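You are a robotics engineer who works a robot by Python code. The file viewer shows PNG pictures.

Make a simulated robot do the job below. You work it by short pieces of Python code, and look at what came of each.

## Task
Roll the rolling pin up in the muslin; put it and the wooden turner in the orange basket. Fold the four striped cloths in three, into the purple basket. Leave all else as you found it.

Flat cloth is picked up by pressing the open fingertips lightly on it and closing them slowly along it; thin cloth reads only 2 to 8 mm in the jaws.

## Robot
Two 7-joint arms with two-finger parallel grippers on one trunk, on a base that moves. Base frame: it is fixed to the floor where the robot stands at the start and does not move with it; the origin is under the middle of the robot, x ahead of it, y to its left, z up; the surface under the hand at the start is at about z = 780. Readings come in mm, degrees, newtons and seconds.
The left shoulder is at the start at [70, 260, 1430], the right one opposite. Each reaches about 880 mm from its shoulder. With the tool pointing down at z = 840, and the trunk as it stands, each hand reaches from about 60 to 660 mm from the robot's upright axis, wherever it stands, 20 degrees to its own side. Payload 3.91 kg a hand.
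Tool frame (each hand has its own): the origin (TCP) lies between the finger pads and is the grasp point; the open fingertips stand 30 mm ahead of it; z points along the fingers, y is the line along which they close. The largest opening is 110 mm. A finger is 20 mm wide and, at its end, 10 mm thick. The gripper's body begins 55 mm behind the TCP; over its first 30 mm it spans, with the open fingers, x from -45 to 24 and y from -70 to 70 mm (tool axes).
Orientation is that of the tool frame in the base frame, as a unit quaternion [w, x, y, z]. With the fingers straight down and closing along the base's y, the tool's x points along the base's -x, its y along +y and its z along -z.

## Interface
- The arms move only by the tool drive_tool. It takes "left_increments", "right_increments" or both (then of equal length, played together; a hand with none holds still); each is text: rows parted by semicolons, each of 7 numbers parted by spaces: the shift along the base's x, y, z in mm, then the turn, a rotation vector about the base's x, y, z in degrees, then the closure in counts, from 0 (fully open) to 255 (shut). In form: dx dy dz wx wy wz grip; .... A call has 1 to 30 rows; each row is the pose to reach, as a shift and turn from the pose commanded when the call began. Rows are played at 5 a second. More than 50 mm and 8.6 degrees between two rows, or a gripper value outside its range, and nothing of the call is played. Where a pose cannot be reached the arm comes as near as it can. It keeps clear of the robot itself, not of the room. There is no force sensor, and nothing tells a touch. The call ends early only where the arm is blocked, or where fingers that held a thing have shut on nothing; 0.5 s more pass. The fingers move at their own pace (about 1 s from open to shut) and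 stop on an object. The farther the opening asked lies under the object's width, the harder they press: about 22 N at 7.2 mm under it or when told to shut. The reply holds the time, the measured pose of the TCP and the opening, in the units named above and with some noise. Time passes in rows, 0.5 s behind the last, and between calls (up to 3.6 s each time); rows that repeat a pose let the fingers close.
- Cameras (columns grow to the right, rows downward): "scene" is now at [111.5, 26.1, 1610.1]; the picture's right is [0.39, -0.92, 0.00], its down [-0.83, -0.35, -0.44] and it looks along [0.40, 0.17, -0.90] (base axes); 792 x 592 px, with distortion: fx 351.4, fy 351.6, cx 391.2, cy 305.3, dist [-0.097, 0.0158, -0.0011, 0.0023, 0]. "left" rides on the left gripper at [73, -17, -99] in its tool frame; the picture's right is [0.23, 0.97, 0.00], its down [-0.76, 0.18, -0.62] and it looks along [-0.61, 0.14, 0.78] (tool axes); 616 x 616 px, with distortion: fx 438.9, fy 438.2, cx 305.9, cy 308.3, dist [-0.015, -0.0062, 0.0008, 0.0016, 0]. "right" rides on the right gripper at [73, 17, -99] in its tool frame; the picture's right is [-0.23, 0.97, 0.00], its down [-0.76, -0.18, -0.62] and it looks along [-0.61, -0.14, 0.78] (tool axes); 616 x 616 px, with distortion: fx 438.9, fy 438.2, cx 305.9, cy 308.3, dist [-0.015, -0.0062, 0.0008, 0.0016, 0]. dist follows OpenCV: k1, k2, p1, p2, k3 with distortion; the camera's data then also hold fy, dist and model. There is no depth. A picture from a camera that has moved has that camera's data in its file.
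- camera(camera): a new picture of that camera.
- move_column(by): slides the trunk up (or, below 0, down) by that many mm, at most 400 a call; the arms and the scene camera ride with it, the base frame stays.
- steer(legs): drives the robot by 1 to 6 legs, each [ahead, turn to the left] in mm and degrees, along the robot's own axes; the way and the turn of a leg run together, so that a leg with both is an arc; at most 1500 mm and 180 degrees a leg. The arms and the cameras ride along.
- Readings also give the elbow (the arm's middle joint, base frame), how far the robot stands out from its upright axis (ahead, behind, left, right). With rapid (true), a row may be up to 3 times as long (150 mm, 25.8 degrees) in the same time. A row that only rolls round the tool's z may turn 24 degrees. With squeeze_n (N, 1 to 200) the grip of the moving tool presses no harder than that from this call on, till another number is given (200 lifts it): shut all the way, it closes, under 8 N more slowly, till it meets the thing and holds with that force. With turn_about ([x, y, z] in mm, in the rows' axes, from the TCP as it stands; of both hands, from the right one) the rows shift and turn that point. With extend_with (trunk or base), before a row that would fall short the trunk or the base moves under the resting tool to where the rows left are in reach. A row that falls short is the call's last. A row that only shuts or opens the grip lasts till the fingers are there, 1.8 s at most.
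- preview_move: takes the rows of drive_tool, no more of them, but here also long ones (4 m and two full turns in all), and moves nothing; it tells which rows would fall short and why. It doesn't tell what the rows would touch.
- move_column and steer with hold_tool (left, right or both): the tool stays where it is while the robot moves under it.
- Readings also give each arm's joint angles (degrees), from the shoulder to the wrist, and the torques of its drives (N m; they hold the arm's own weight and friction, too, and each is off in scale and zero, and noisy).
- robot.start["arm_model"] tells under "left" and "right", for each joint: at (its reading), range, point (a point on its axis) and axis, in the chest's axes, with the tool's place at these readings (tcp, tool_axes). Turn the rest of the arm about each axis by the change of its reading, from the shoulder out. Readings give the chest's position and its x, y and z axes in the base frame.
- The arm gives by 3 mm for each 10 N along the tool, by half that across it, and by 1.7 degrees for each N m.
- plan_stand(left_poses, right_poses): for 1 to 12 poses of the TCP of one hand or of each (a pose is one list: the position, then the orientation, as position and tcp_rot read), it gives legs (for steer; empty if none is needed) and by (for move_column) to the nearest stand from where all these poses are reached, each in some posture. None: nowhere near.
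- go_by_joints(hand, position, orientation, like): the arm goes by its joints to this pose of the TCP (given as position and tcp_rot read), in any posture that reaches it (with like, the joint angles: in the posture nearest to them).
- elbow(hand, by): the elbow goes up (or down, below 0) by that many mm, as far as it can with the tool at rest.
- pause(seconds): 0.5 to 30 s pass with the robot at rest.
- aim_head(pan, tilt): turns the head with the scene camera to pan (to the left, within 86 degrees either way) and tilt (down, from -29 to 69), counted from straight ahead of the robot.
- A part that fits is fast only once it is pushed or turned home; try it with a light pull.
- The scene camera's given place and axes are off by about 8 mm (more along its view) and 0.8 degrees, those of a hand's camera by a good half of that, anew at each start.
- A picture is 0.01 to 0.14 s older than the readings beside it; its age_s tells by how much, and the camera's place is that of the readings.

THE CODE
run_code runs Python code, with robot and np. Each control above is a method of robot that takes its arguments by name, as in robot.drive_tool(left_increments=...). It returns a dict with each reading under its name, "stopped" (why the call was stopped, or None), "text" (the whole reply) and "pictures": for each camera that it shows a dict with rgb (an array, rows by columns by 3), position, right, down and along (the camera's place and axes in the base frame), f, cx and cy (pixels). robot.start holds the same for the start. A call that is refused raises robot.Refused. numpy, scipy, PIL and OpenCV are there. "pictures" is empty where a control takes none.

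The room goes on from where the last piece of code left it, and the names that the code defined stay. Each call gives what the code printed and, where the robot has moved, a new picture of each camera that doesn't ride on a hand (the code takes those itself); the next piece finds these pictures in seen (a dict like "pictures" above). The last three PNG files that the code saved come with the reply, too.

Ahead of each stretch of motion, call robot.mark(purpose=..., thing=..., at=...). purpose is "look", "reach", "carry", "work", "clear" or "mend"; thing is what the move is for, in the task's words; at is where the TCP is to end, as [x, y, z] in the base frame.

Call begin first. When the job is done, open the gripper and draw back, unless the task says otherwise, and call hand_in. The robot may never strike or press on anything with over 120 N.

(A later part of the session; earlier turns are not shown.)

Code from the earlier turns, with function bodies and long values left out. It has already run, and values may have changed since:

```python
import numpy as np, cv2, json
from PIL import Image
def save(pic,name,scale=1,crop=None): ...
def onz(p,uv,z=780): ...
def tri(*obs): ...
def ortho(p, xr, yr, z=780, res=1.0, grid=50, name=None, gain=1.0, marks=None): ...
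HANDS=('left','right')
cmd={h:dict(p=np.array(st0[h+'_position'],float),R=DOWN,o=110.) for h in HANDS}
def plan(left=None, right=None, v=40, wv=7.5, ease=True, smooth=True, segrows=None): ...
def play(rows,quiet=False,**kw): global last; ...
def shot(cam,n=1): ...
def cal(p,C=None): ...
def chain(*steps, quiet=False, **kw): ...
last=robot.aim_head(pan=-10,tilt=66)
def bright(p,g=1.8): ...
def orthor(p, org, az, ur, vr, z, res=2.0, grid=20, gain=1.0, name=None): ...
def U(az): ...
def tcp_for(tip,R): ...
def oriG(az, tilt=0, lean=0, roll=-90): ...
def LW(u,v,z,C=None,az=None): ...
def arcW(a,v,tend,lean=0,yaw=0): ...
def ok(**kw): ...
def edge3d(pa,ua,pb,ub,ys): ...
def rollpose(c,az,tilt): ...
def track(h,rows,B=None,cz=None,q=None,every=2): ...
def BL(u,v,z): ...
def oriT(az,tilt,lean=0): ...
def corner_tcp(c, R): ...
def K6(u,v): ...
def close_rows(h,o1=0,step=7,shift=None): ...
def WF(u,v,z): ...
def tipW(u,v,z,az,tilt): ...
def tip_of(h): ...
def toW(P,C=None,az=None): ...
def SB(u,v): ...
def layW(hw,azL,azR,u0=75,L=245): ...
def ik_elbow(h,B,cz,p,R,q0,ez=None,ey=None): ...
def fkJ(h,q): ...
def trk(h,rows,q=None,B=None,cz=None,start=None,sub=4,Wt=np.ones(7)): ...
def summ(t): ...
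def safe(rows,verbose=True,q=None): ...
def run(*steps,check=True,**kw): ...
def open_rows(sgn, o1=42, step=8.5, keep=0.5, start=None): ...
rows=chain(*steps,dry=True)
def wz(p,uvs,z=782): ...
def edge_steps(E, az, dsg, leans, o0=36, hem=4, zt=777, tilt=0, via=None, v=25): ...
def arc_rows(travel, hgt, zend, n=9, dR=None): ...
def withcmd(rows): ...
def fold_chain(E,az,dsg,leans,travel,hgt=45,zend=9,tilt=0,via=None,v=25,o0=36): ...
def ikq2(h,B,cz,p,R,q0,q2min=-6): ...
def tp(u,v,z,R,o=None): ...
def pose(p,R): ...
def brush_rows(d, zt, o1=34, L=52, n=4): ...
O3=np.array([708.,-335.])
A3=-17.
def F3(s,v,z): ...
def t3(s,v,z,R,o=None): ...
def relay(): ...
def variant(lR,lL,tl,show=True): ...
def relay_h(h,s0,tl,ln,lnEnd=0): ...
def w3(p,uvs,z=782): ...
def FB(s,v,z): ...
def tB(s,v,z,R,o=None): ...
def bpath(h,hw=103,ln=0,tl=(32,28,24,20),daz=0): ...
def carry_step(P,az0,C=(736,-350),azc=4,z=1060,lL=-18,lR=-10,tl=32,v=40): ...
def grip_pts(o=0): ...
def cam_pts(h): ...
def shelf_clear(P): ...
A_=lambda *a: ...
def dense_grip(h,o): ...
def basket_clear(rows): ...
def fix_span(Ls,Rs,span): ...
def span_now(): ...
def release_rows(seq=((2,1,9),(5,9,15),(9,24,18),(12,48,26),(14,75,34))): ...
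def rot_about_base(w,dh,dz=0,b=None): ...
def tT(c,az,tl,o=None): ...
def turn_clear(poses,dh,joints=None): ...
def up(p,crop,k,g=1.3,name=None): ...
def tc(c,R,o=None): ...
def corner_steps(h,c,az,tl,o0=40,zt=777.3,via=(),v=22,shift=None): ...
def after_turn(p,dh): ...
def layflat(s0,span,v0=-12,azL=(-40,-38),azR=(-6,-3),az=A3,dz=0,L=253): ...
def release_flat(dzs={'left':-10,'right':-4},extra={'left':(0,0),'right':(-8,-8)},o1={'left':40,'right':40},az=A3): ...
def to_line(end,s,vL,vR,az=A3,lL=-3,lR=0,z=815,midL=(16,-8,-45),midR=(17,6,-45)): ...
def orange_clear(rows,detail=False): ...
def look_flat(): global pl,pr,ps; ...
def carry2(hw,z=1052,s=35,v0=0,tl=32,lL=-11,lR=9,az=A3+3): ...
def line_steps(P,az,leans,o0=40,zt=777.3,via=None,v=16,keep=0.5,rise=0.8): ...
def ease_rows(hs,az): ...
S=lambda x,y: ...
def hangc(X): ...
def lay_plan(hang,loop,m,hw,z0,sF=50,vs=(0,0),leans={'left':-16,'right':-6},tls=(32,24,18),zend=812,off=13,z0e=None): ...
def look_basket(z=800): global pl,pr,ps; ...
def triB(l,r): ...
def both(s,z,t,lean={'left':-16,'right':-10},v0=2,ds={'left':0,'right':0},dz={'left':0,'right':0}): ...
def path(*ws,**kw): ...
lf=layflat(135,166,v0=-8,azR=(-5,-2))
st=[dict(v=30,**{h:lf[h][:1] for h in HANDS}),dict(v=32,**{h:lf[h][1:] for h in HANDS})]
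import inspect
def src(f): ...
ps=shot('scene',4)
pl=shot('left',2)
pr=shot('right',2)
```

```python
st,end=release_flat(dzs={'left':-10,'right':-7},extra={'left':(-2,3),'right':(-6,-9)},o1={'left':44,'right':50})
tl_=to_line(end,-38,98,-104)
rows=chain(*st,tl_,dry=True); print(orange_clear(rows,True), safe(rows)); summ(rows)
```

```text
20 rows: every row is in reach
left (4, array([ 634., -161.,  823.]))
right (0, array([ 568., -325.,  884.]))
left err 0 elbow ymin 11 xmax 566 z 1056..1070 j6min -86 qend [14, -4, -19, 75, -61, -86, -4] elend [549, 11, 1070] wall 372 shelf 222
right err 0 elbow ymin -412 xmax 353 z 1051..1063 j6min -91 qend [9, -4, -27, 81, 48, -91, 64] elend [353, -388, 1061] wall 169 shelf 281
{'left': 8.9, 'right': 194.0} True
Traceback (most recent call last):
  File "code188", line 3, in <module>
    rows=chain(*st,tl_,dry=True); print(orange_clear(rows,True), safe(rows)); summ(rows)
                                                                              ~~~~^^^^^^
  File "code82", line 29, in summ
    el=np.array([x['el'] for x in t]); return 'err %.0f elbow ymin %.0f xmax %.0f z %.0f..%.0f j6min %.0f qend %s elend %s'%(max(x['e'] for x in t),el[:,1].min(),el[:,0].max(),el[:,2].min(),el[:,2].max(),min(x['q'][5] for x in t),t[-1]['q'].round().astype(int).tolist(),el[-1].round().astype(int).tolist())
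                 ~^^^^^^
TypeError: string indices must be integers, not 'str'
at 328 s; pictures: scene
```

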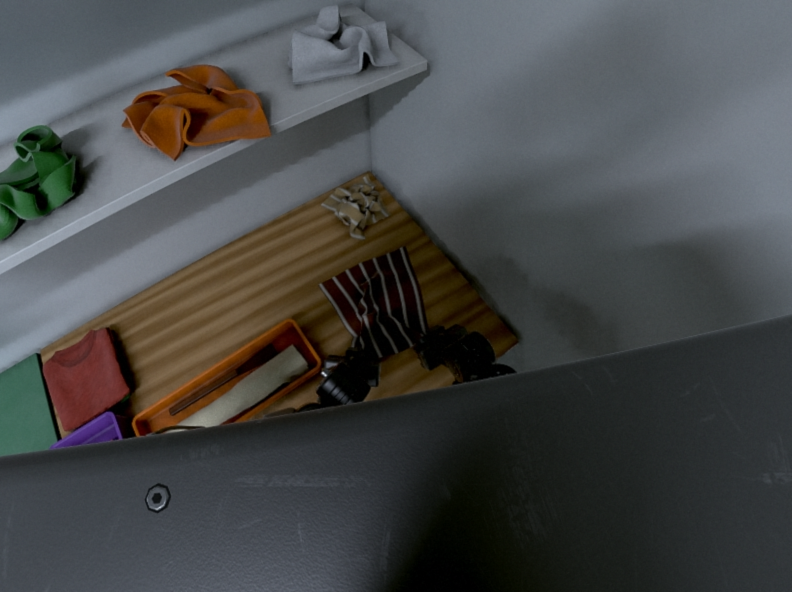

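```python
st,end=release_flat(dzs={'left':-10,'right':-7},extra={'left':(-3,1),'right':(-6,-10)},o1={'left':41,'right':50})
tl_=to_line(end,-38,96,-104)
rows=chain(*st,tl_,dry=True); oc=orange_clear(rows,True); print(oc); assert oc['left']>11
robot.mark(purpose='clear',thing='brown striped cloth (let go of the corners, spreading them)',at=end['left']['p'].round().tolist())
run(*st,quiet=True)
robot.mark(purpose='reach',thing='brown striped cloth (one-third line)',at=tl_['left'][-1]['p'].round().tolist())
run(tl_)
look_flat()
```

```text
20 rows: every row is in reach
left (4, array([ 630., -165.,  823.]))
right (0, array([ 567., -326.,  884.]))
{'left': 13.9, 'right': 194.9}
5 rows: every row is in reach
left err 0 elbow ymin 124 xmax 554 z 1063..1066 j6min -61 qend [11, 17, -81, 92, 30, -60, 39] elend [554, 141, 1066] wall 431 shelf 341
right err 0 elbow ymin -412 xmax 159 z 1062..1063 j6min -50 qend [-17, 10, -19, 100, -4, -50, 6] elend [158, -412, 1063] wall 180 shelf 465
15 rows: every row is in reach
left err 0 elbow ymin 10 xmax 563 z 1055..1069 j6min -86 qend [13, -4, -19, 75, -59, -86, -5] elend [547, 10, 1069] wall 370 shelf 224
right err 0 elbow ymin -413 xmax 353 z 1051..1063 j6min -91 qend [9, -4, -27, 81, 48, -91, 64] elend [353, -388, 1062] wall 169 shelf 281
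left t 332.6 [ 699.5 -230.9  845.1] err [-0.7 -0.3  0.1] [-0.2  0.2 -0.2] open 38.0 elbow [548.0, 10.0, 1070.0] q [13.6, -4.3, -19.4, 75.0, -60.4, -85.9, -4.6]
right t 332.6 [ 640.9 -424.   845.4] err [-0.4 -0.7  0.4] [-0.3 -0.1 -0.1] open 38.1 elbow [352.0, -389.0, 1062.0] q [9.3, -3.6, -27.1, 80.8, 48.2, -90.9, 63.8]
at 333 s; pictures: scene, a.png, b.png, c.png
```

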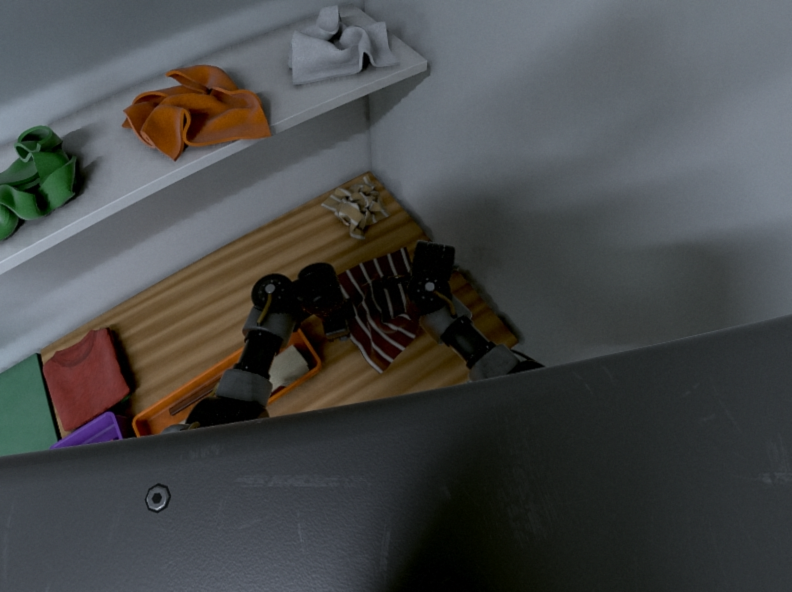

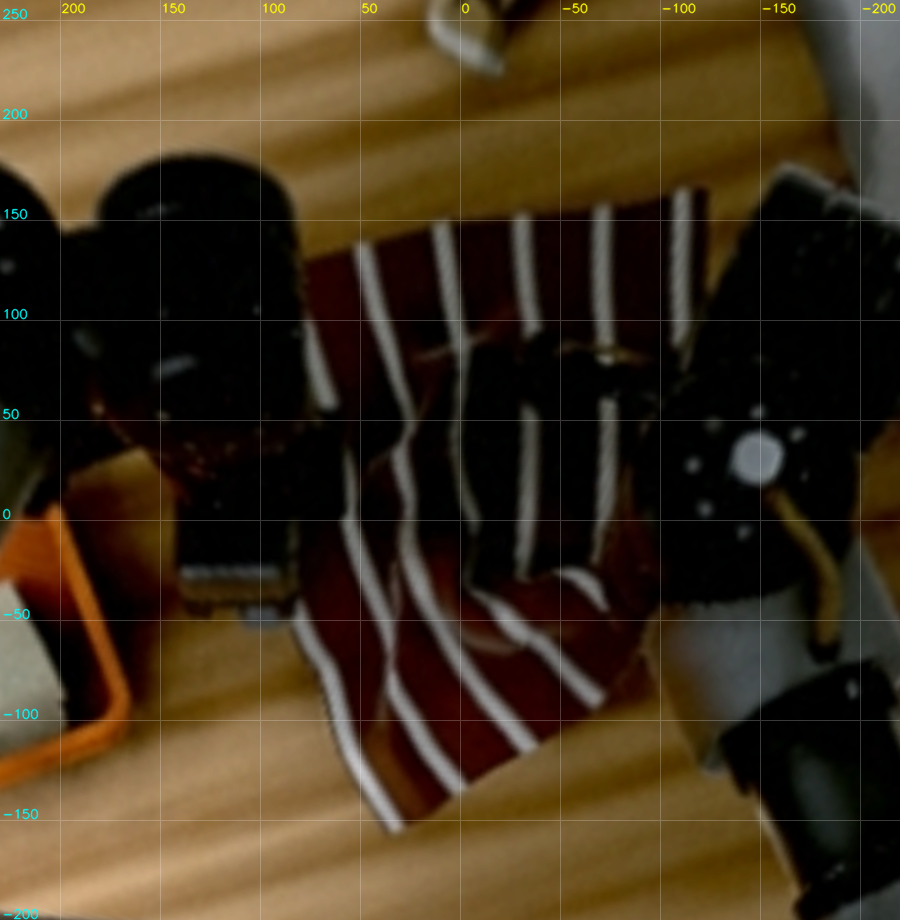

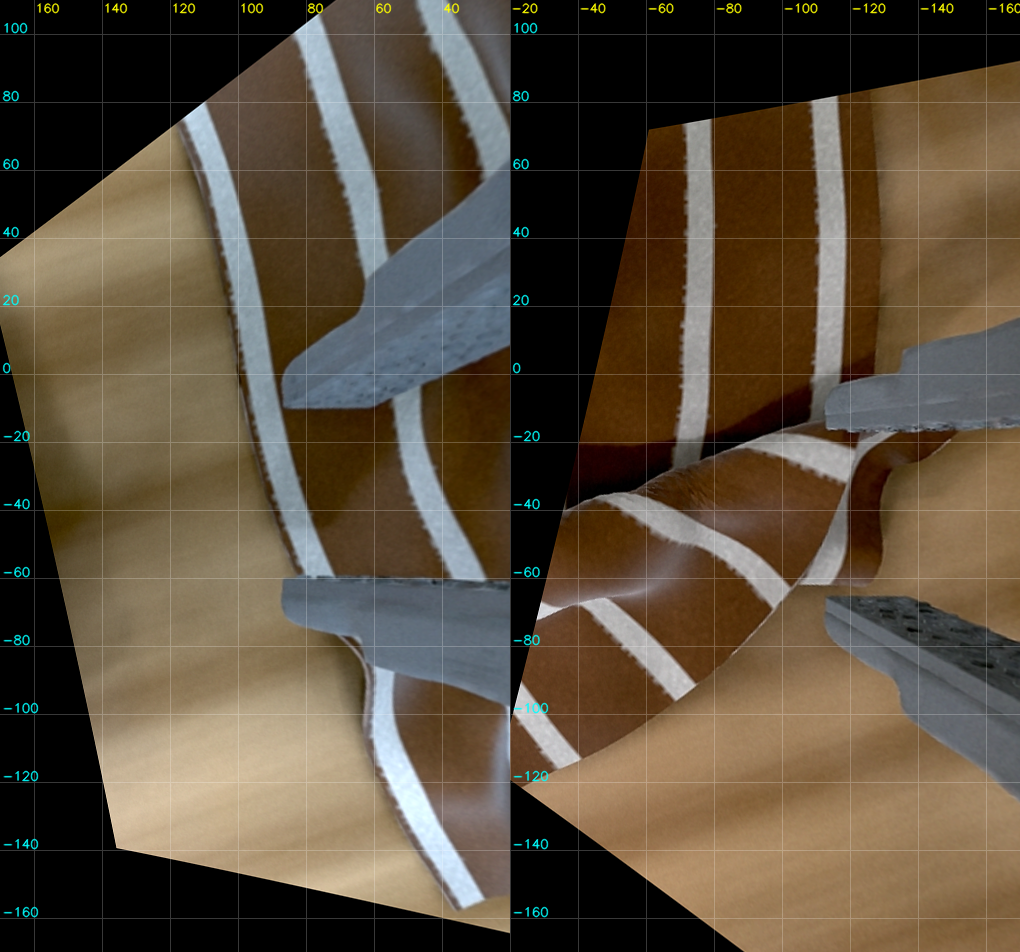

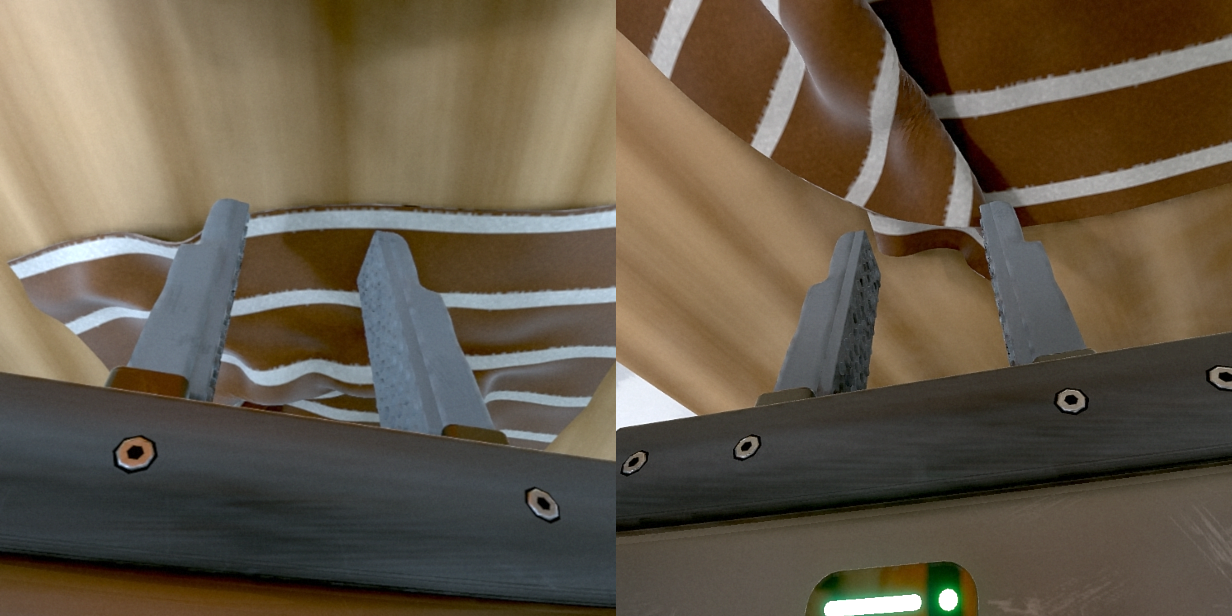

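```python
pr=shot('right',4); save(bright(pr,1.4),'a.png',3.5,(180,100,480,380))
ps=shot('scene',5); save(bright(ps,2.0),'b.png',5,(300,220,480,400))
print(last['right_opening'] if 'right_opening' in last else [k for k in last])
```

```text
38.1
at 333 s; pictures: a.png, b.png
```

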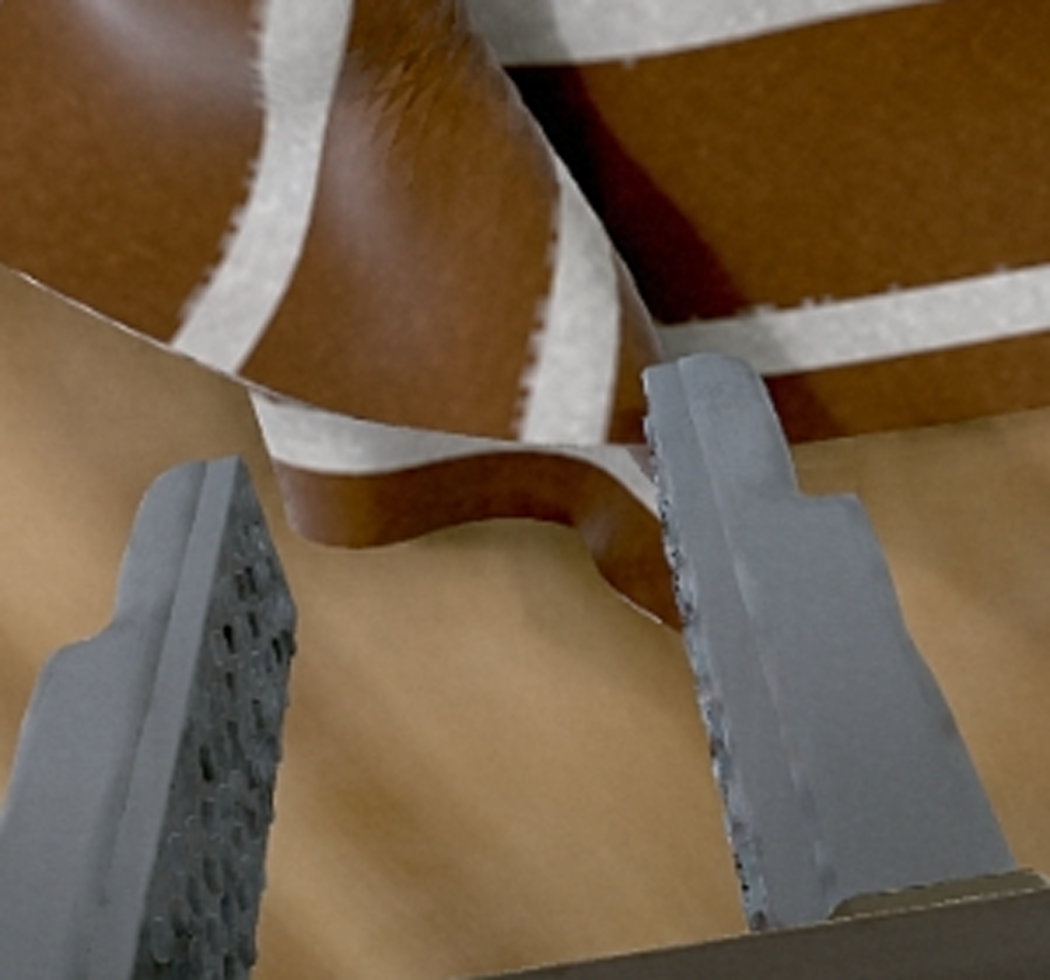

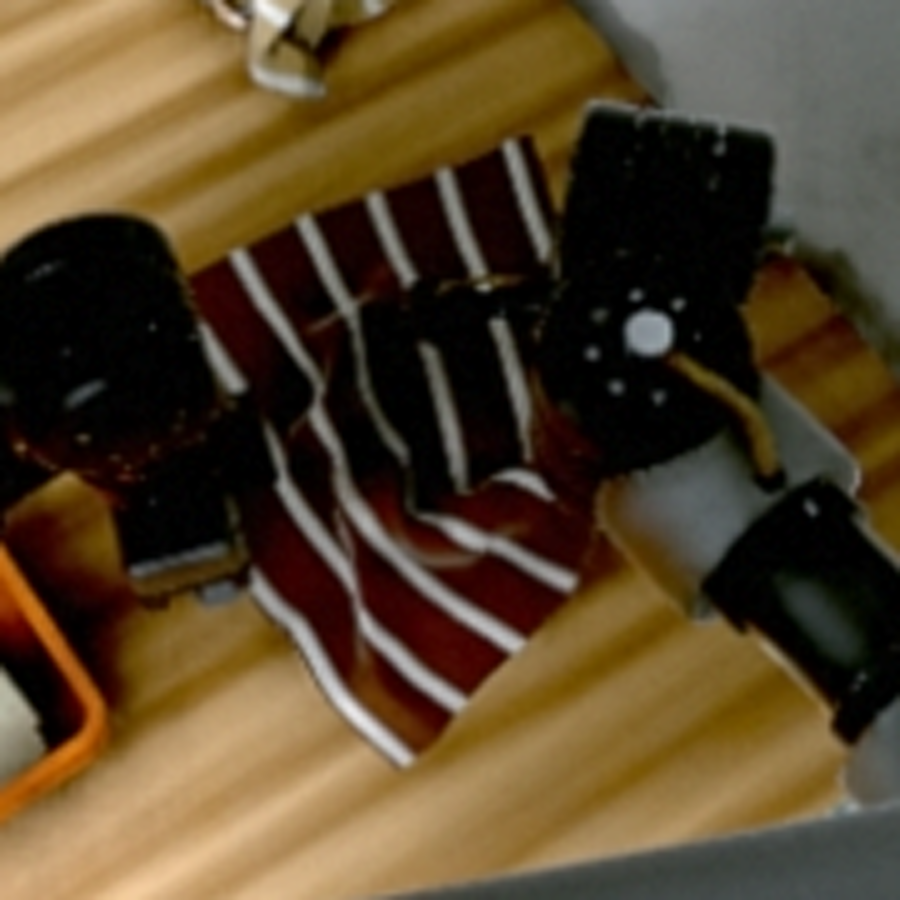

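```python
R=oriG(A3,0,0)
w=t3(-120,-120,815,R,44)
robot.mark(purpose='mend',thing='brown striped cloth (corner caught on the finger, bring it back)',at=w['p'].round().tolist())
run(dict(right=[w],v=22))
pr=shot('right',3); ps=shot('scene',4)
save(bright(pr,1.4),'a.png',1.6)
orthor(ps,O3,A3,(-240,220),(-220,230),782,2,50,1.9,'b.png')
orthor(pr,O3,A3,(-200,40),(-190,0),782,3.6,20,1.4,'c.png')
```

```text
5 rows: every row is in reach
right err 0 elbow ymin -410 xmax 344 z 1050..1060 j6min -94 qend [-1, 4, -34, 96, 53, -94, 66] elend [271, -410, 1050] wall 171 shelf 288
right t 334.3 [ 557.7 -414.9  845.4] err [-0.5 -0.2  0.4] [-0.1  0.1  0. ] open 45.1 elbow [271.0, -412.0, 1050.0] q [-0.6, 4.7, -34.4, 95.7, 52.9, -94.4, 66.2]
at 334 s; pictures: scene, a.png, b.png, c.png
```

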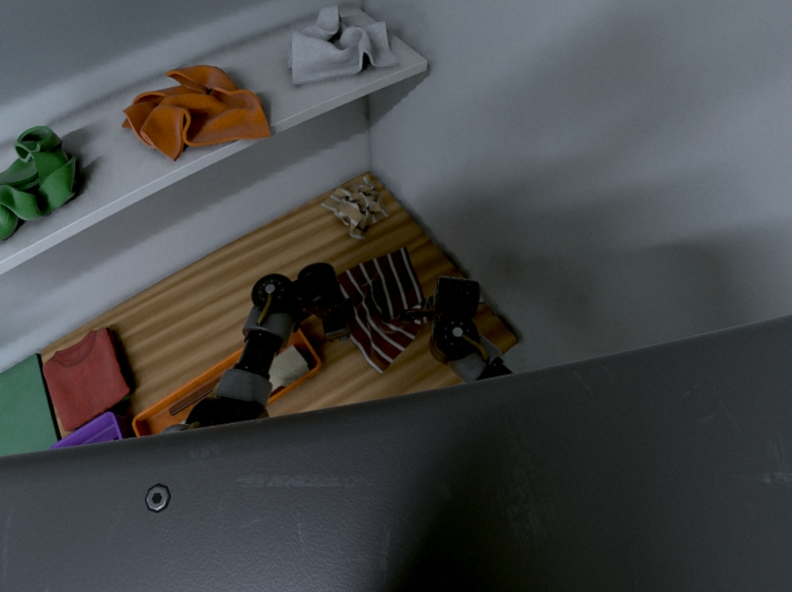

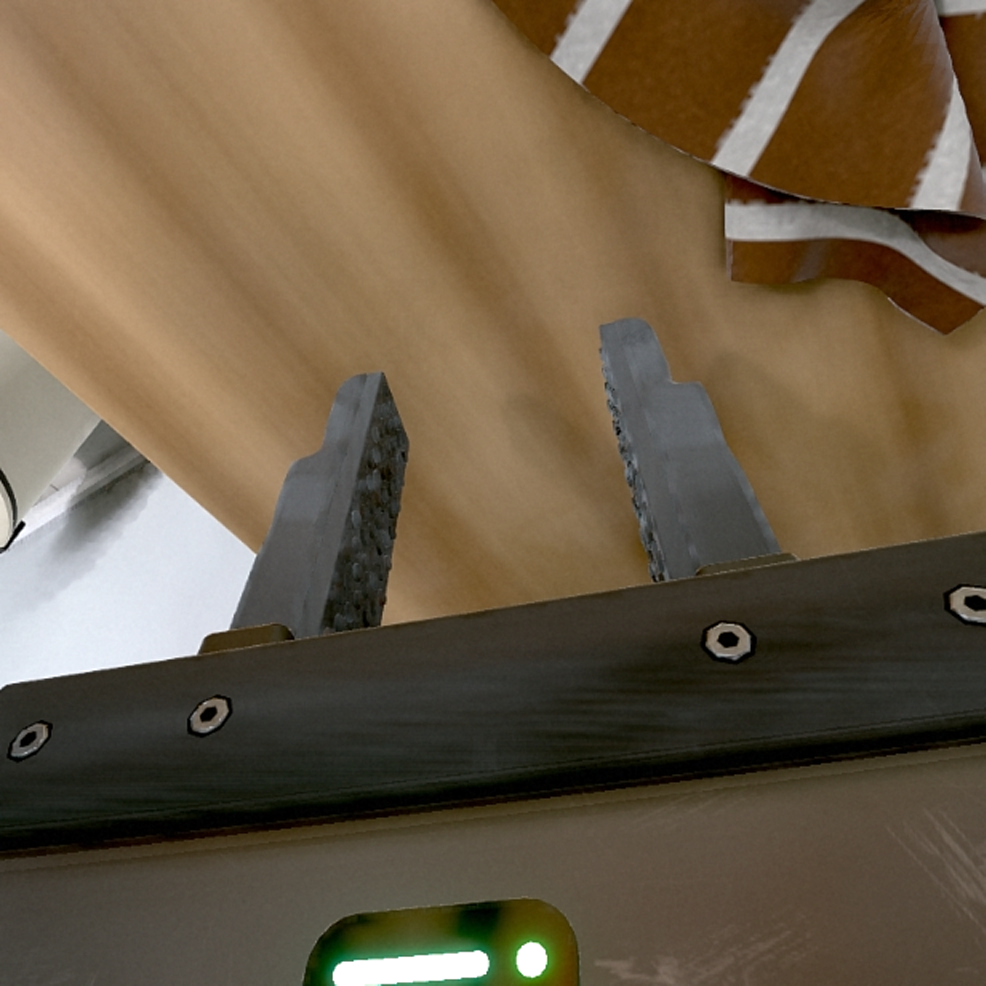

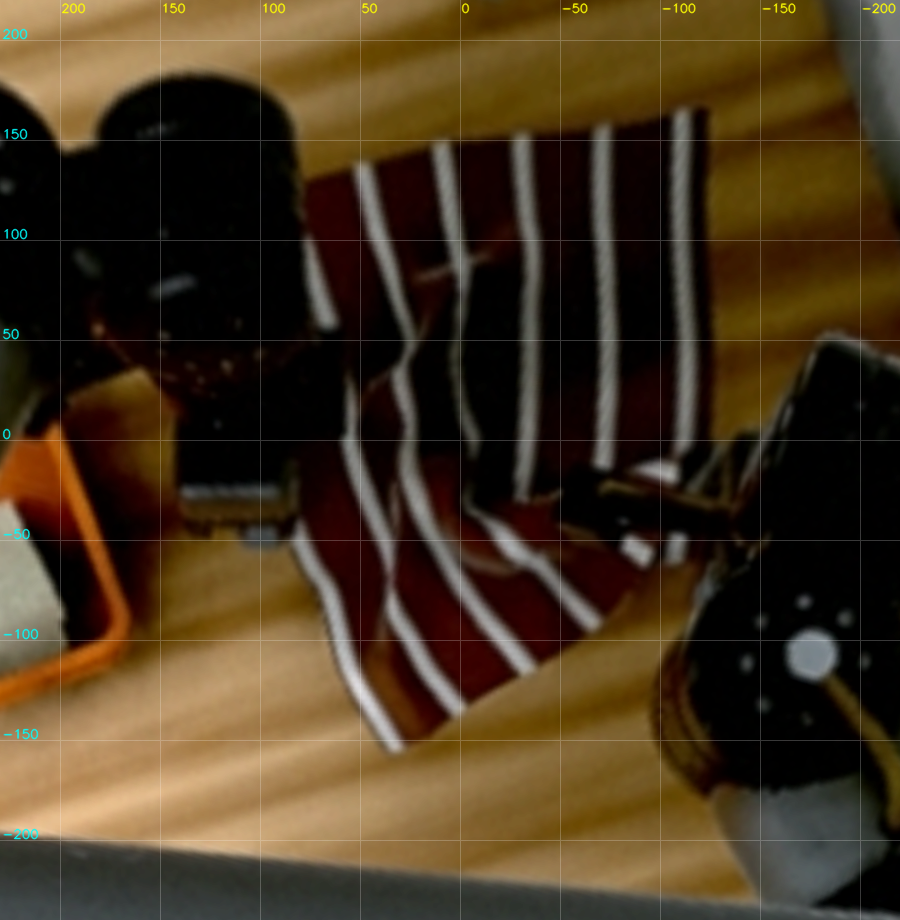

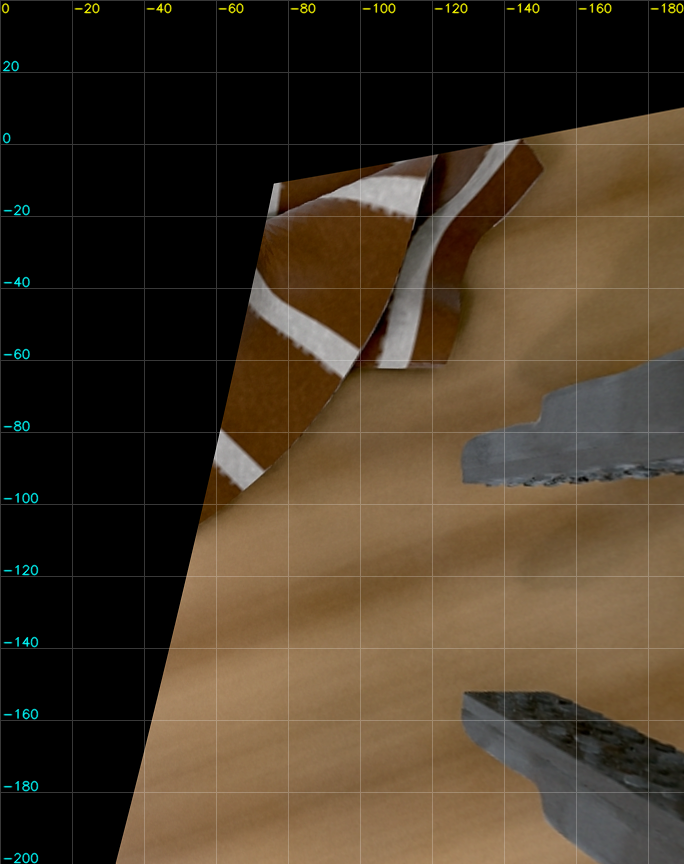

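```python
pr_a=pr; pl_a=shot('left',2)
print('table edge',w3(pr,[(0,209),(160,345)],779.5), w3(ps,[(519,343),(470,378)],779.5))
wl=[t3(-80,70,832,oriG(A3+8,0,-3),24),t3(-140,32,822,oriG(A3+16,0,-3),10)]
wr=[t3(-70,-134,836,oriG(A3-4,0,0),42),t3(-14,-143,834,oriG(A3-8,0,0),42)]
rows=chain(dict(left=wl,right=wr,v=28),dry=True); print(safe(rows),orange_clear(rows))
```

```text
table edge [[-248.0, -96.0], [-216.0, -185.0]] [[-177.0, -314.0], [-225.0, -166.0]]
6 rows: every row is in reach
left err 0 elbow ymin 3 xmax 537 z 1057..1068 j6min -93 qend [4, -5, -35, 86, -50, -90, 17] elend [484, 20, 1057] wall 343 shelf 227
right err 0 elbow ymin -425 xmax 369 z 1051..1067 j6min -98 qend [13, -2, -23, 80, 51, -95, 65] elend [369, -411, 1067] wall 125 shelf 260
True {'left': 61.0, 'right': 215.6}
at 334 s; pictures: scene
```

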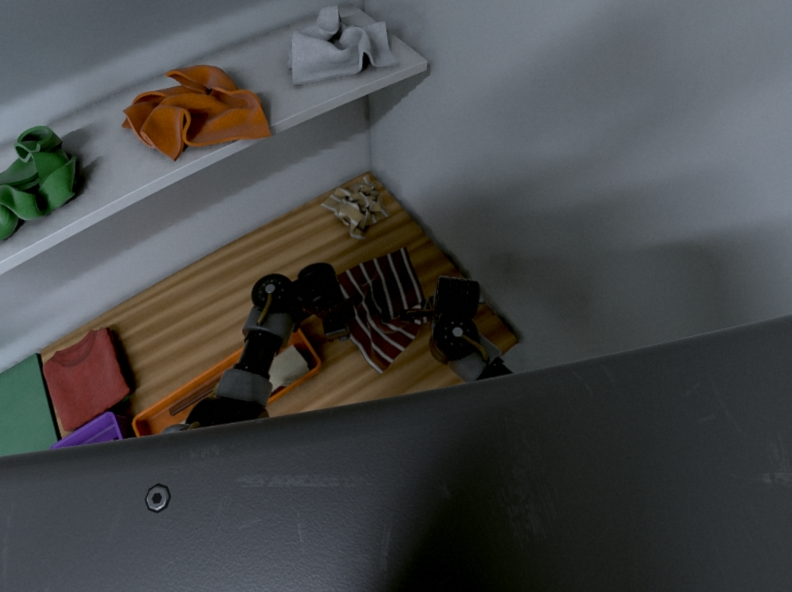

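```python
robot.mark(purpose='mend',thing='brown striped cloth (near corners, to pull them flat again)',at=wr[-1]['p'].round().tolist())
run(dict(left=wl,right=wr,v=28))
pr=shot('right',3); pl=shot('left',3)
save(bright(pr,1.4),'a.png',2.6,(120,40,500,400))
a=orthor(pl,O3,A3,(-200,-40),(-40,110),782,4,20,1.1); c=orthor(pr,O3,A3,(-90,70),(-190,-70),782,4,20,1.4)
Image.fromarray(np.hstack([a,c])).save('b.png'); save(bright(pl,1.1),'c.png',1.5)
```

```text
6 rows: every row is in reach
left err 0 elbow ymin 3 xmax 537 z 1057..1068 j6min -93 qend [4, -5, -35, 86, -50, -90, 17] elend [484, 20, 1057] wall 343 shelf 227
right err 0 elbow ymin -425 xmax 369 z 1051..1067 j6min -98 qend [13, -2, -23, 80, 51, -95, 65] elend [369, -411, 1067] wall 125 shelf 260
left t 336.6 [ 582.7 -261.9  852.4] err [-0.8 -0.   0.4] [-0.3 -0.1  0.1] open 9.8 elbow [483.0, 22.0, 1057.0] q [4.1, -5.3, -35.5, 86.5, -48.9, -90.2, 16.1]
right t 336.6 [ 651.8 -468.1  864.1] err [-1.  -0.4  0.1] [-0.1 -0.1  0.1] open 42.1 elbow [368.0, -412.0, 1067.0] q [12.8, -1.6, -23.7, 80.6, 50.5, -94.6, 65.6]
at 337 s; pictures: scene, a.png, b.png, c.png
```

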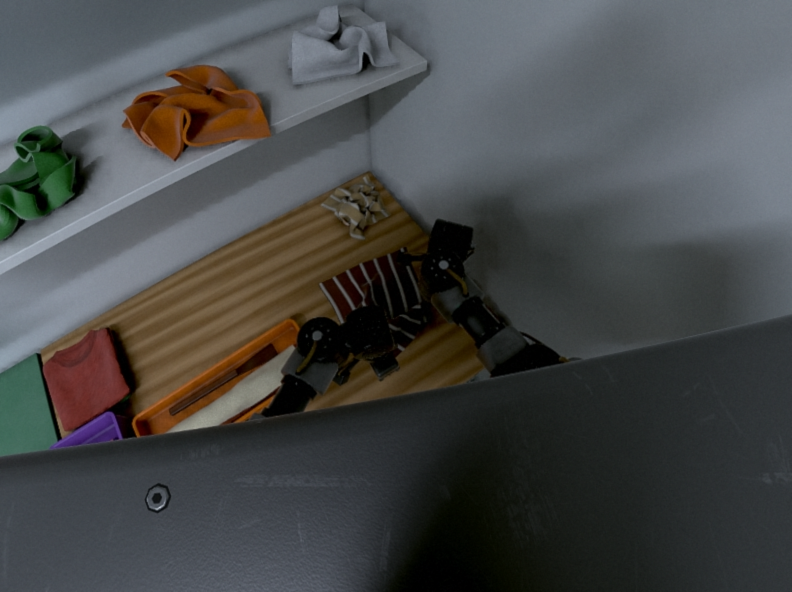

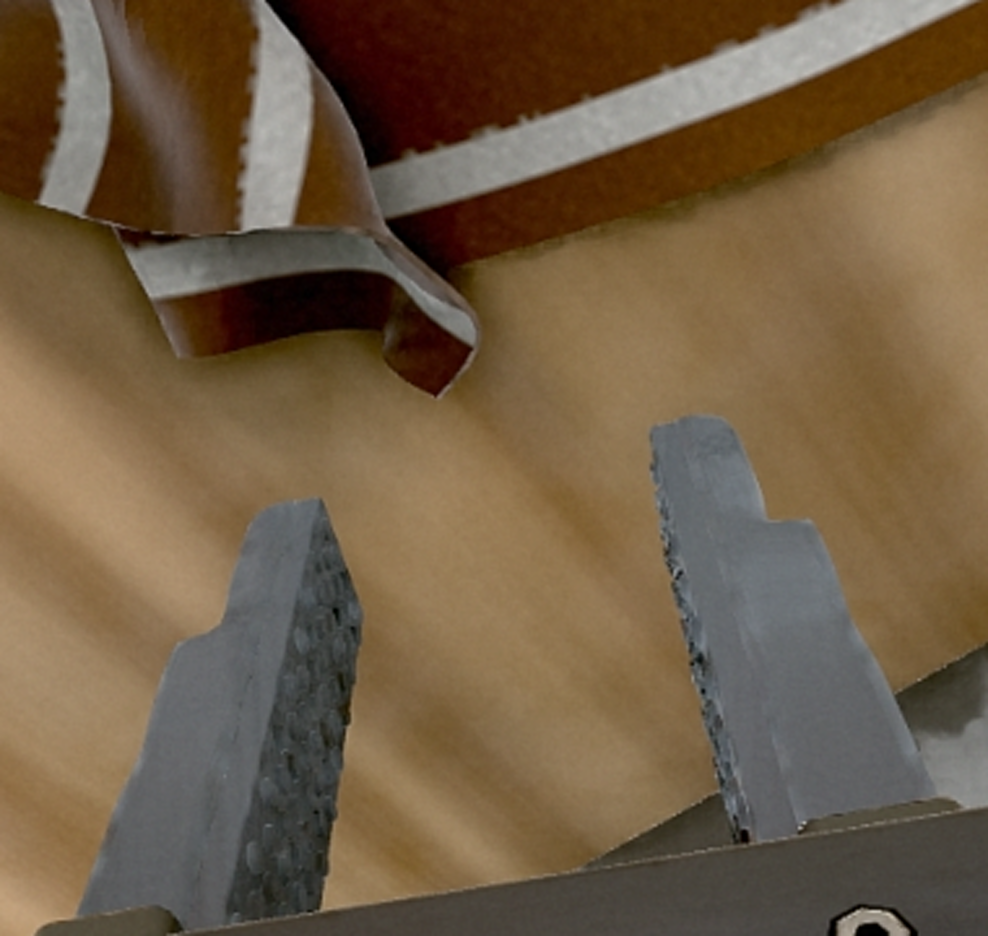

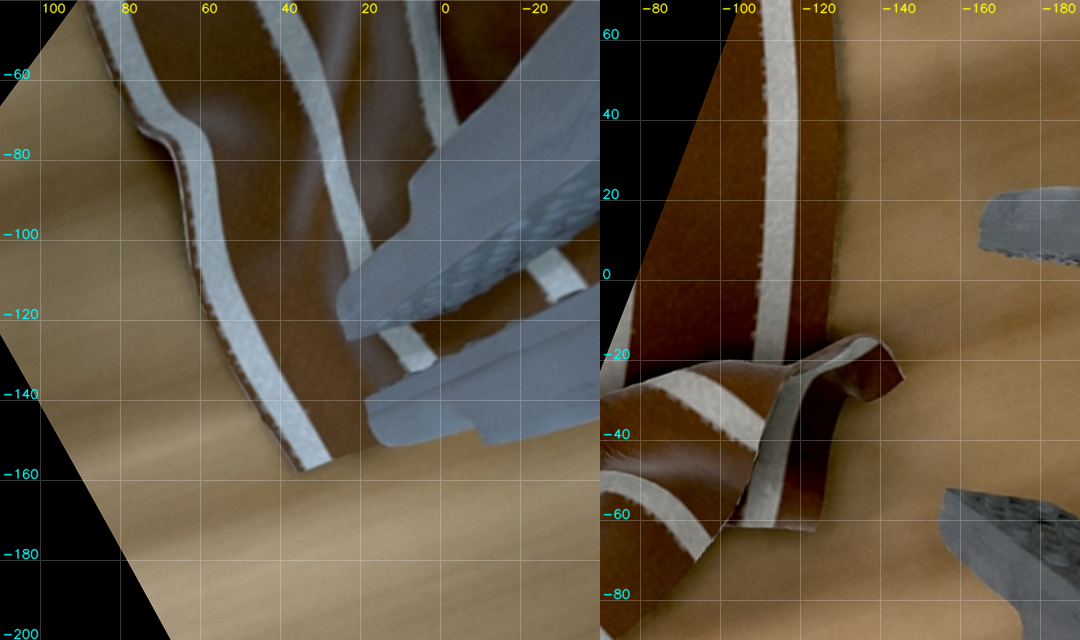

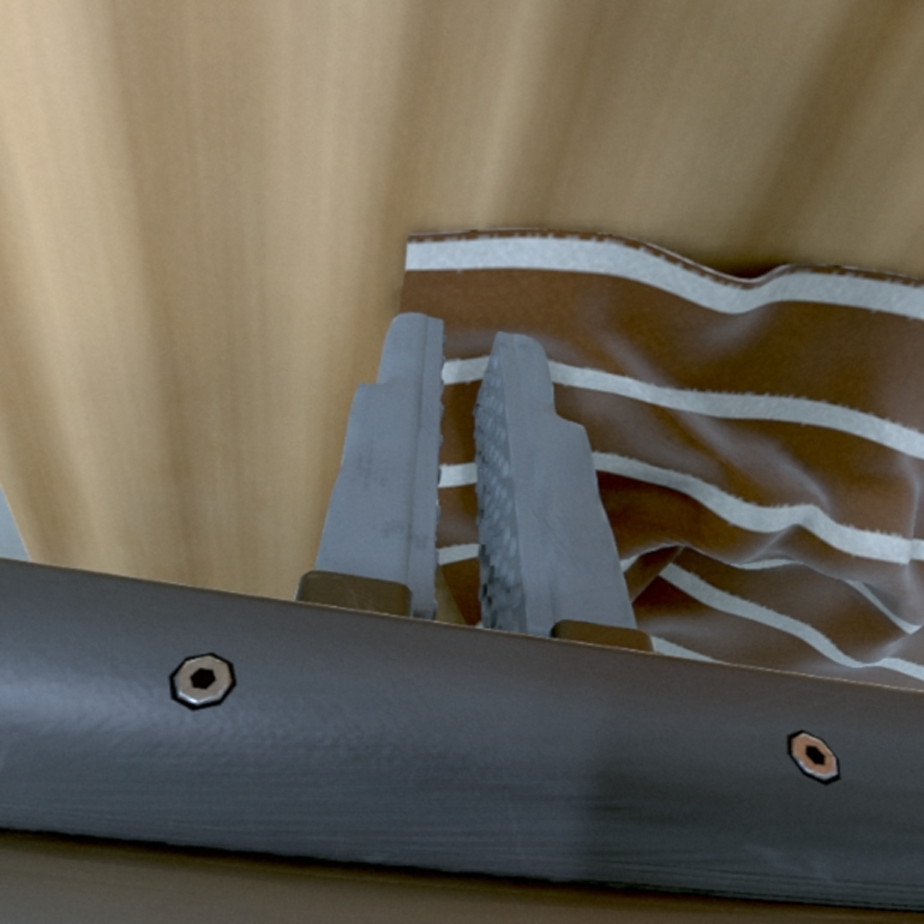

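```python
f1=lambda x,y:(x/1.6-0.2,y/1.6-0.2); f2=lambda x,y:(x/2.6+120-0.3,y/2.6+40-0.3)
for nm,a,b in (('corner',(947,334),(437,397)),('fold end',(731,281),(180,358)),('6th stripe near',(912,206),(240,231)),('6th far',(963,209),(293,227)),('edge kink',(888,297),(384,362))):
    X,e=tri((cal(pr_a),f1(*a)),(cal(pr),f2(*b))); print(nm,toW(X[None],O3,A3).round(1),e)
```

```text
corner [[ -20.  -136.4  805.1]] [0.2, 0.2]
fold end [[ -61.5 -123.2  784. ]] [0.1, 0.1]
6th stripe near [[ -34.3 -102.9  810.7]] [0.2, 0.2]
6th far [[ -26.6 -104.2  814.2]] [0.3, 0.3]
edge kink [[ -27.9 -132.2  792.4]] [1.0, 1.0]
at 337 s; pictures: none, as the robot has not moved
```

```python
Rr=oriG(A3-6,0,0); Rl=oriG(A3+18,0,-1)
wr=[t3(-22,-130,812,Rr,34),t3(-22,-129.5,791,Rr,32)]
wl=[t3(-139,31,796,Rl,8),t3(-139,31,777.8,Rl,8)]
cl=('rows',{'right':[dict(p=wr[-1]['p'],R=Rr,o=o) for o in (22,12,3,0)]})
robot.mark(purpose='mend',thing='brown striped cloth (take hold of both near corners)',at=wr[-1]['p'].round().tolist())
run(dict(left=wl,right=wr,v=16),cl,('wait',1))
pr=shot('right',2); pl=shot('left',2)
Image.fromarray(np.hstack([bright(pl,1.1),bright(pr,1.4)])).save('c.png')
```

```text
9 rows: every row is in reach
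left err 0 elbow ymin 20 xmax 519 z 1058..1061 j6min -89 qend [10, -3, -46, 76, -41, -81, 20] elend [519, 21, 1061] wall 334 shelf 310
right err 0 elbow ymin -405 xmax 372 z 1066..1068 j6min -93 qend [11, -8, -16, 73, 45, -84, 63] elend [372, -374, 1068] wall 131 shelf 265
left t 339.9 [ 583.8 -265.5  811.7] err [-0.3 -1.3  3.9] [-0.1 -0.3 -0. ] open 6.8 elbow [519.0, 21.0, 1061.0] q [9.8, -2.7, -45.8, 76.3, -41.5, -82.0, 20.2]
right t 339.9 [ 648.8 -452.7  821. ] err [-0.3 -0.3  0. ] [-0.2 -0.1 -0.1] open 2.0 elbow [372.0, -374.0, 1068.0] q [10.9, -7.8, -15.5, 72.9, 45.2, -83.6, 62.4]
at 340 s; pictures: scene, c.png
```

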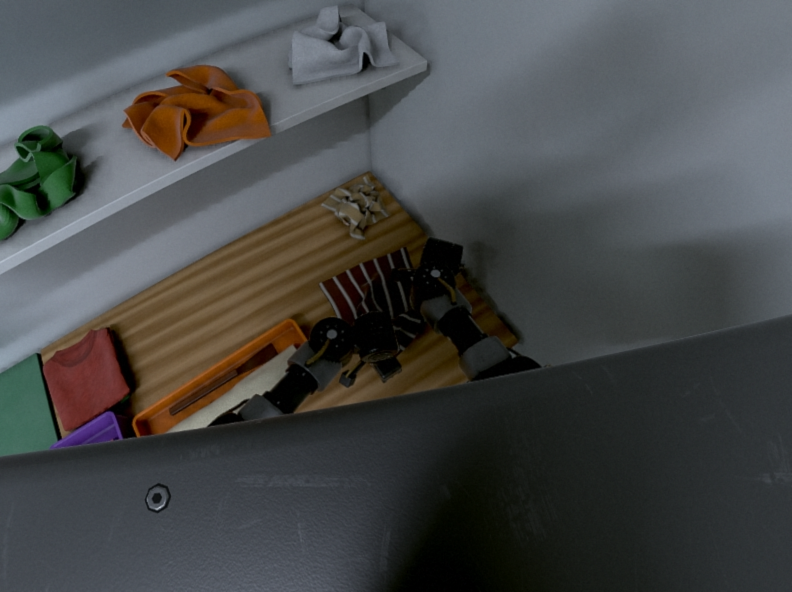

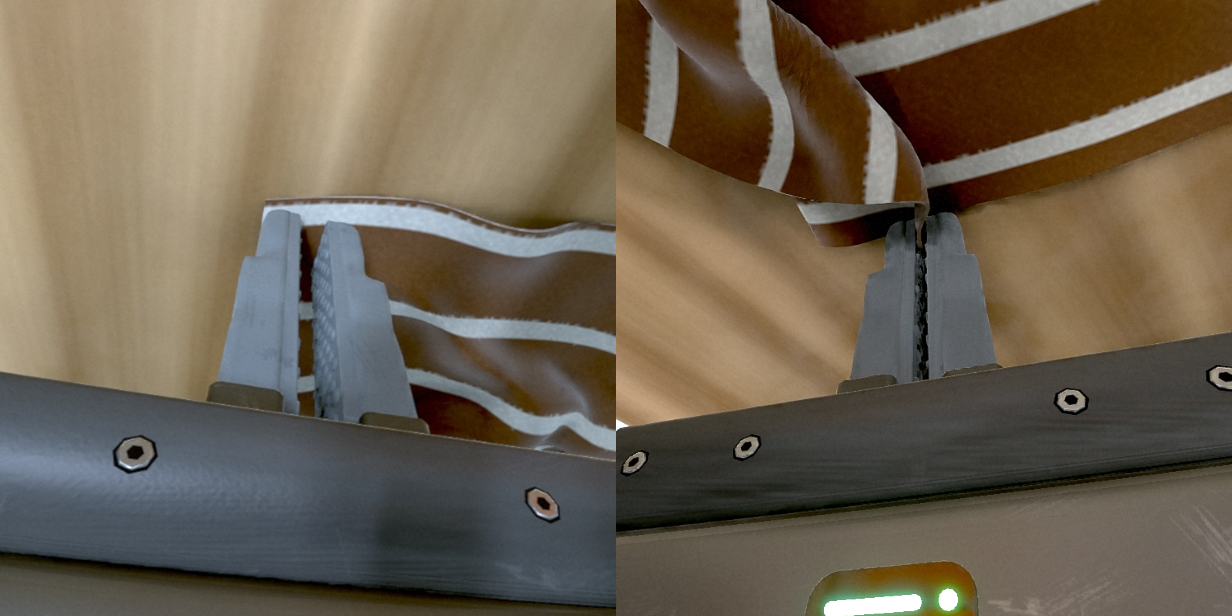

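```python
wr=[t3(-45,-129,812,oriG(A3-6,1,0),0),t3(-85,-130,813,oriG(A3-5,3,0),0),t3(-125,-131,797,oriG(A3-4,4,0),0),t3(-160,-131,784,oriG(A3-3,5,0),0)]
wl=[t3(-139,35,779.3,oriG(A3+17,0,-1),8),t3(-143,55,779.4,oriG(A3+11,0,-1),8),t3(-150,80,779.4,oriG(A3+4,0,-1),8),t3(-158,100,779.4,oriG(A3-2,0,-1),8)]
st=dict(left=wl,right=wr,v=20)
rows=chain(st,dry=True); oc=orange_clear(rows,True); print(oc); assert oc['left']>12
robot.mark(purpose='mend',thing='brown striped cloth (draw the near corners flat)',at=wr[-1]['p'].round().tolist())
run(st)
pr=shot('right',2); pl=shot('left',2); ps=shot('scene',3)
Image.fromarray(np.hstack([bright(pl,1.1),bright(pr,1.4)])).save('c.png'); orthor(ps,O3,A3,(-240,220),(-220,230),782,2,50,1.9,'b.png')
```

```text
9 rows: every row is in reach
left (8, array([ 610., -189.,  824.]))
right (8, array([ 575., -336.,  904.]))
{'left': 45.4, 'right': 208.2}
9 rows: every row is in reach
left err 0 elbow ymin 21 xmax 519 z 1054..1062 j6min -82 qend [5, 4, -38, 85, -58, -82, 9] elend [507, 76, 1054] wall 334 shelf 311
right err 0 elbow ymin -393 xmax 364 z 1050..1065 j6min -90 qend [-12, -3, -21, 98, 48, -79, 59] elend [219, -343, 1054] wall 142 shelf 290
left t 342.1 [ 586.  -194.6  811.8] err [-0.3 -1.9  2.4] [-0.3  0.  -0.1] open 7.4 elbow [505.0, 74.0, 1053.0] q [4.2, 3.5, -37.6, 85.7, -58.3, -82.6, 8.8]
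right t 342.1 [ 514.1 -413.7  815.6] err [-0.1 -1.1  1.7] [-0.2 -0.1  0.1] open 2.0 elbow [219.0, -345.0, 1054.0] q [-12.3, -2.6, -21.4, 98.1, 49.2, -78.8, 58.6]
at 342 s; pictures: scene, c.png, b.png
```

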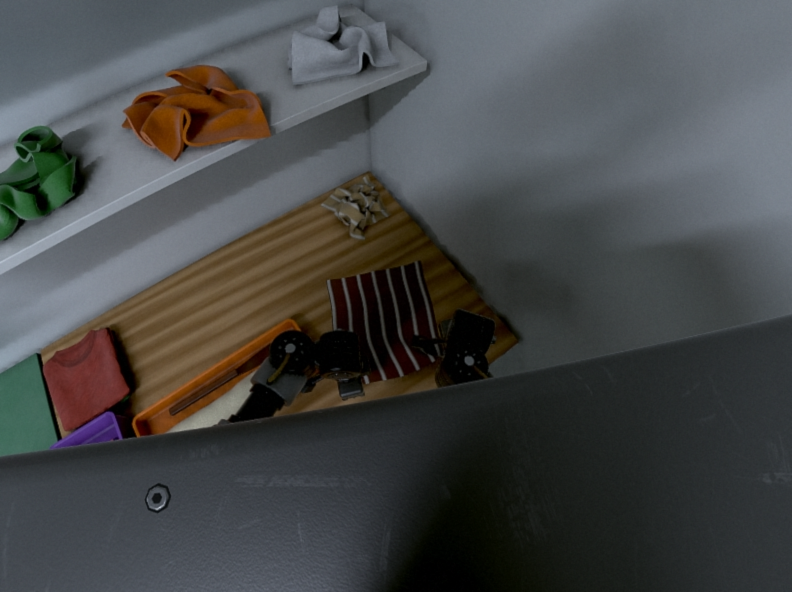

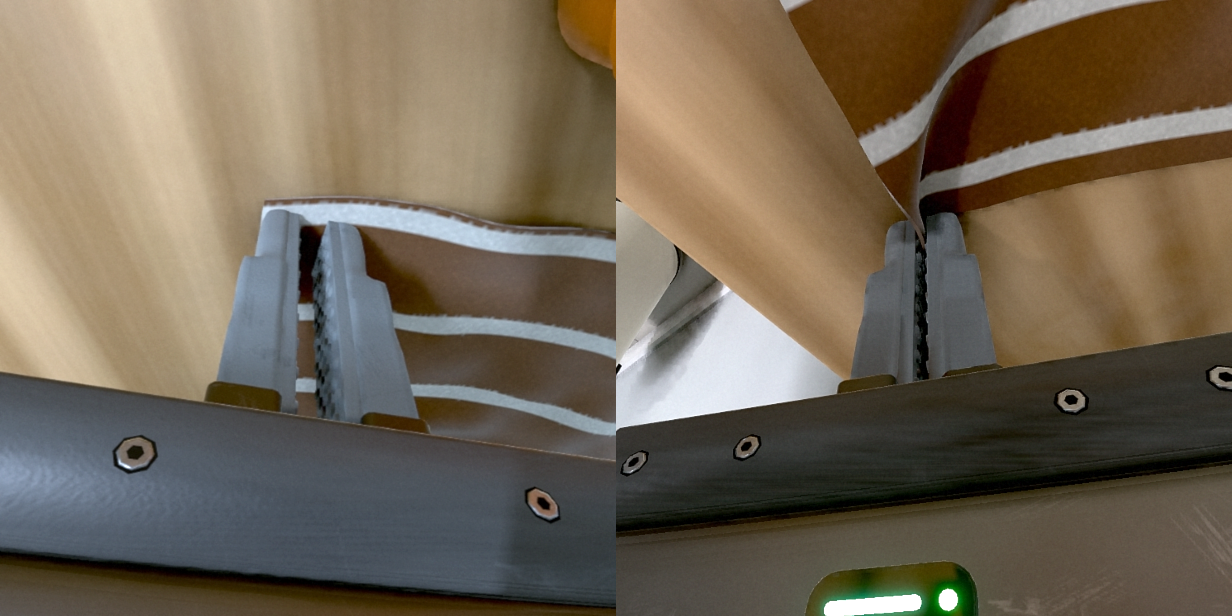

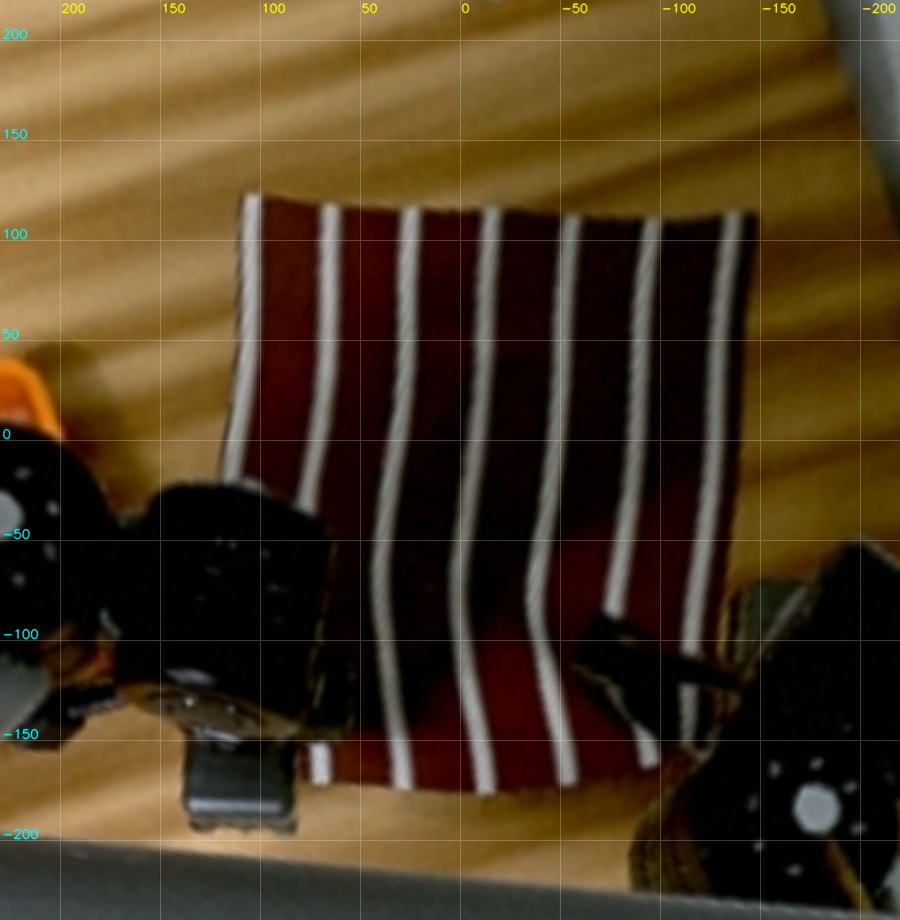

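```python
Rr=cmd['right']['R']; Rl=cmd['left']['R']
op={'right':[dict(p=cmd['right']['p']-U(A3)*d+[0,0,dz],R=Rr,o=o) for d,dz,o in ((5,1,10),(11,2,22),(15,6,30),(16,22,34))],
    'left':[dict(p=cmd['left']['p']+[0,0,dz],R=Rl,o=o) for dz,o in ((0,8),(0,8),(6,8),(20,8))]}
wr=[t3(-150,-122,828,oriG(A3-3,2,0),38),t3(-92,-104,818,oriG(A3-3,0,0),40)]
wl=[t3(-135,98,824,oriG(A3-3,0,-2),26),t3(-86,96,815,oriG(A3-3,0,-2),40)]
rows=chain(('rows',op),dict(left=wl,right=wr,v=24),dry=True); oc=orange_clear(rows,True); print(oc); assert oc['left']>12
robot.mark(purpose='reach',thing='brown striped cloth (one-third line)',at=wl[-1]['p'].round().tolist())
run(('rows',op),dict(left=wl,right=wr,v=24))
ps=shot('scene',3); pl=shot('left',2); pr=shot('right',2)
orthor(ps,O3,A3,(-240,220),(-220,230),782,2,50,1.9,'a.png')
a=orthor(pl,O3,A3,(-210,50),(20,170),782,3.4,20,1.2); c=orthor(pr,O3,A3,(-210,50),(-170,-20),782,3.4,20,1.4)
Image.fromarray(np.hstack([a,c])).save('b.png'); Image.fromarray(np.hstack([bright(pl,1.2),bright(pr,1.3)])).save('c.png')
```

```text
10 rows: every row is in reach
left (9, array([ 628., -196.,  825.]))
right (9, array([ 617., -318.,  935.]))
{'left': 42.6, 'right': 199.2}
10 rows: every row is in reach
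left err 0 elbow ymin 20 xmax 512 z 1051..1060 j6min -95 qend [8, -5, -20, 82, -66, -90, -1] elend [512, 21, 1060] wall 381 shelf 252
right err 0 elbow ymin -435 xmax 306 z 1052..1055 j6min -96 qend [4, 2, -35, 90, 57, -94, 66] elend [306, -404, 1053] wall 170 shelf 322
left t 345.5 [ 653.4 -217.2  844.7] err [-0.8 -0.1 -0.3] [-0.2 -0.2  0.1] open 40.6 elbow [511.0, 23.0, 1060.0] q [7.5, -4.5, -20.5, 82.2, -65.4, -89.7, -1.2]
right t 345.5 [ 589.1 -407.9  847.7] err [-0.5 -0.3 -0.3] [-0.1 -0.3  0. ] open 40.0 elbow [305.0, -404.0, 1053.0] q [3.8, 1.7, -35.3, 90.4, 57.7, -94.1, 65.1]
at 346 s; pictures: scene, a.png, b.png, c.png
```

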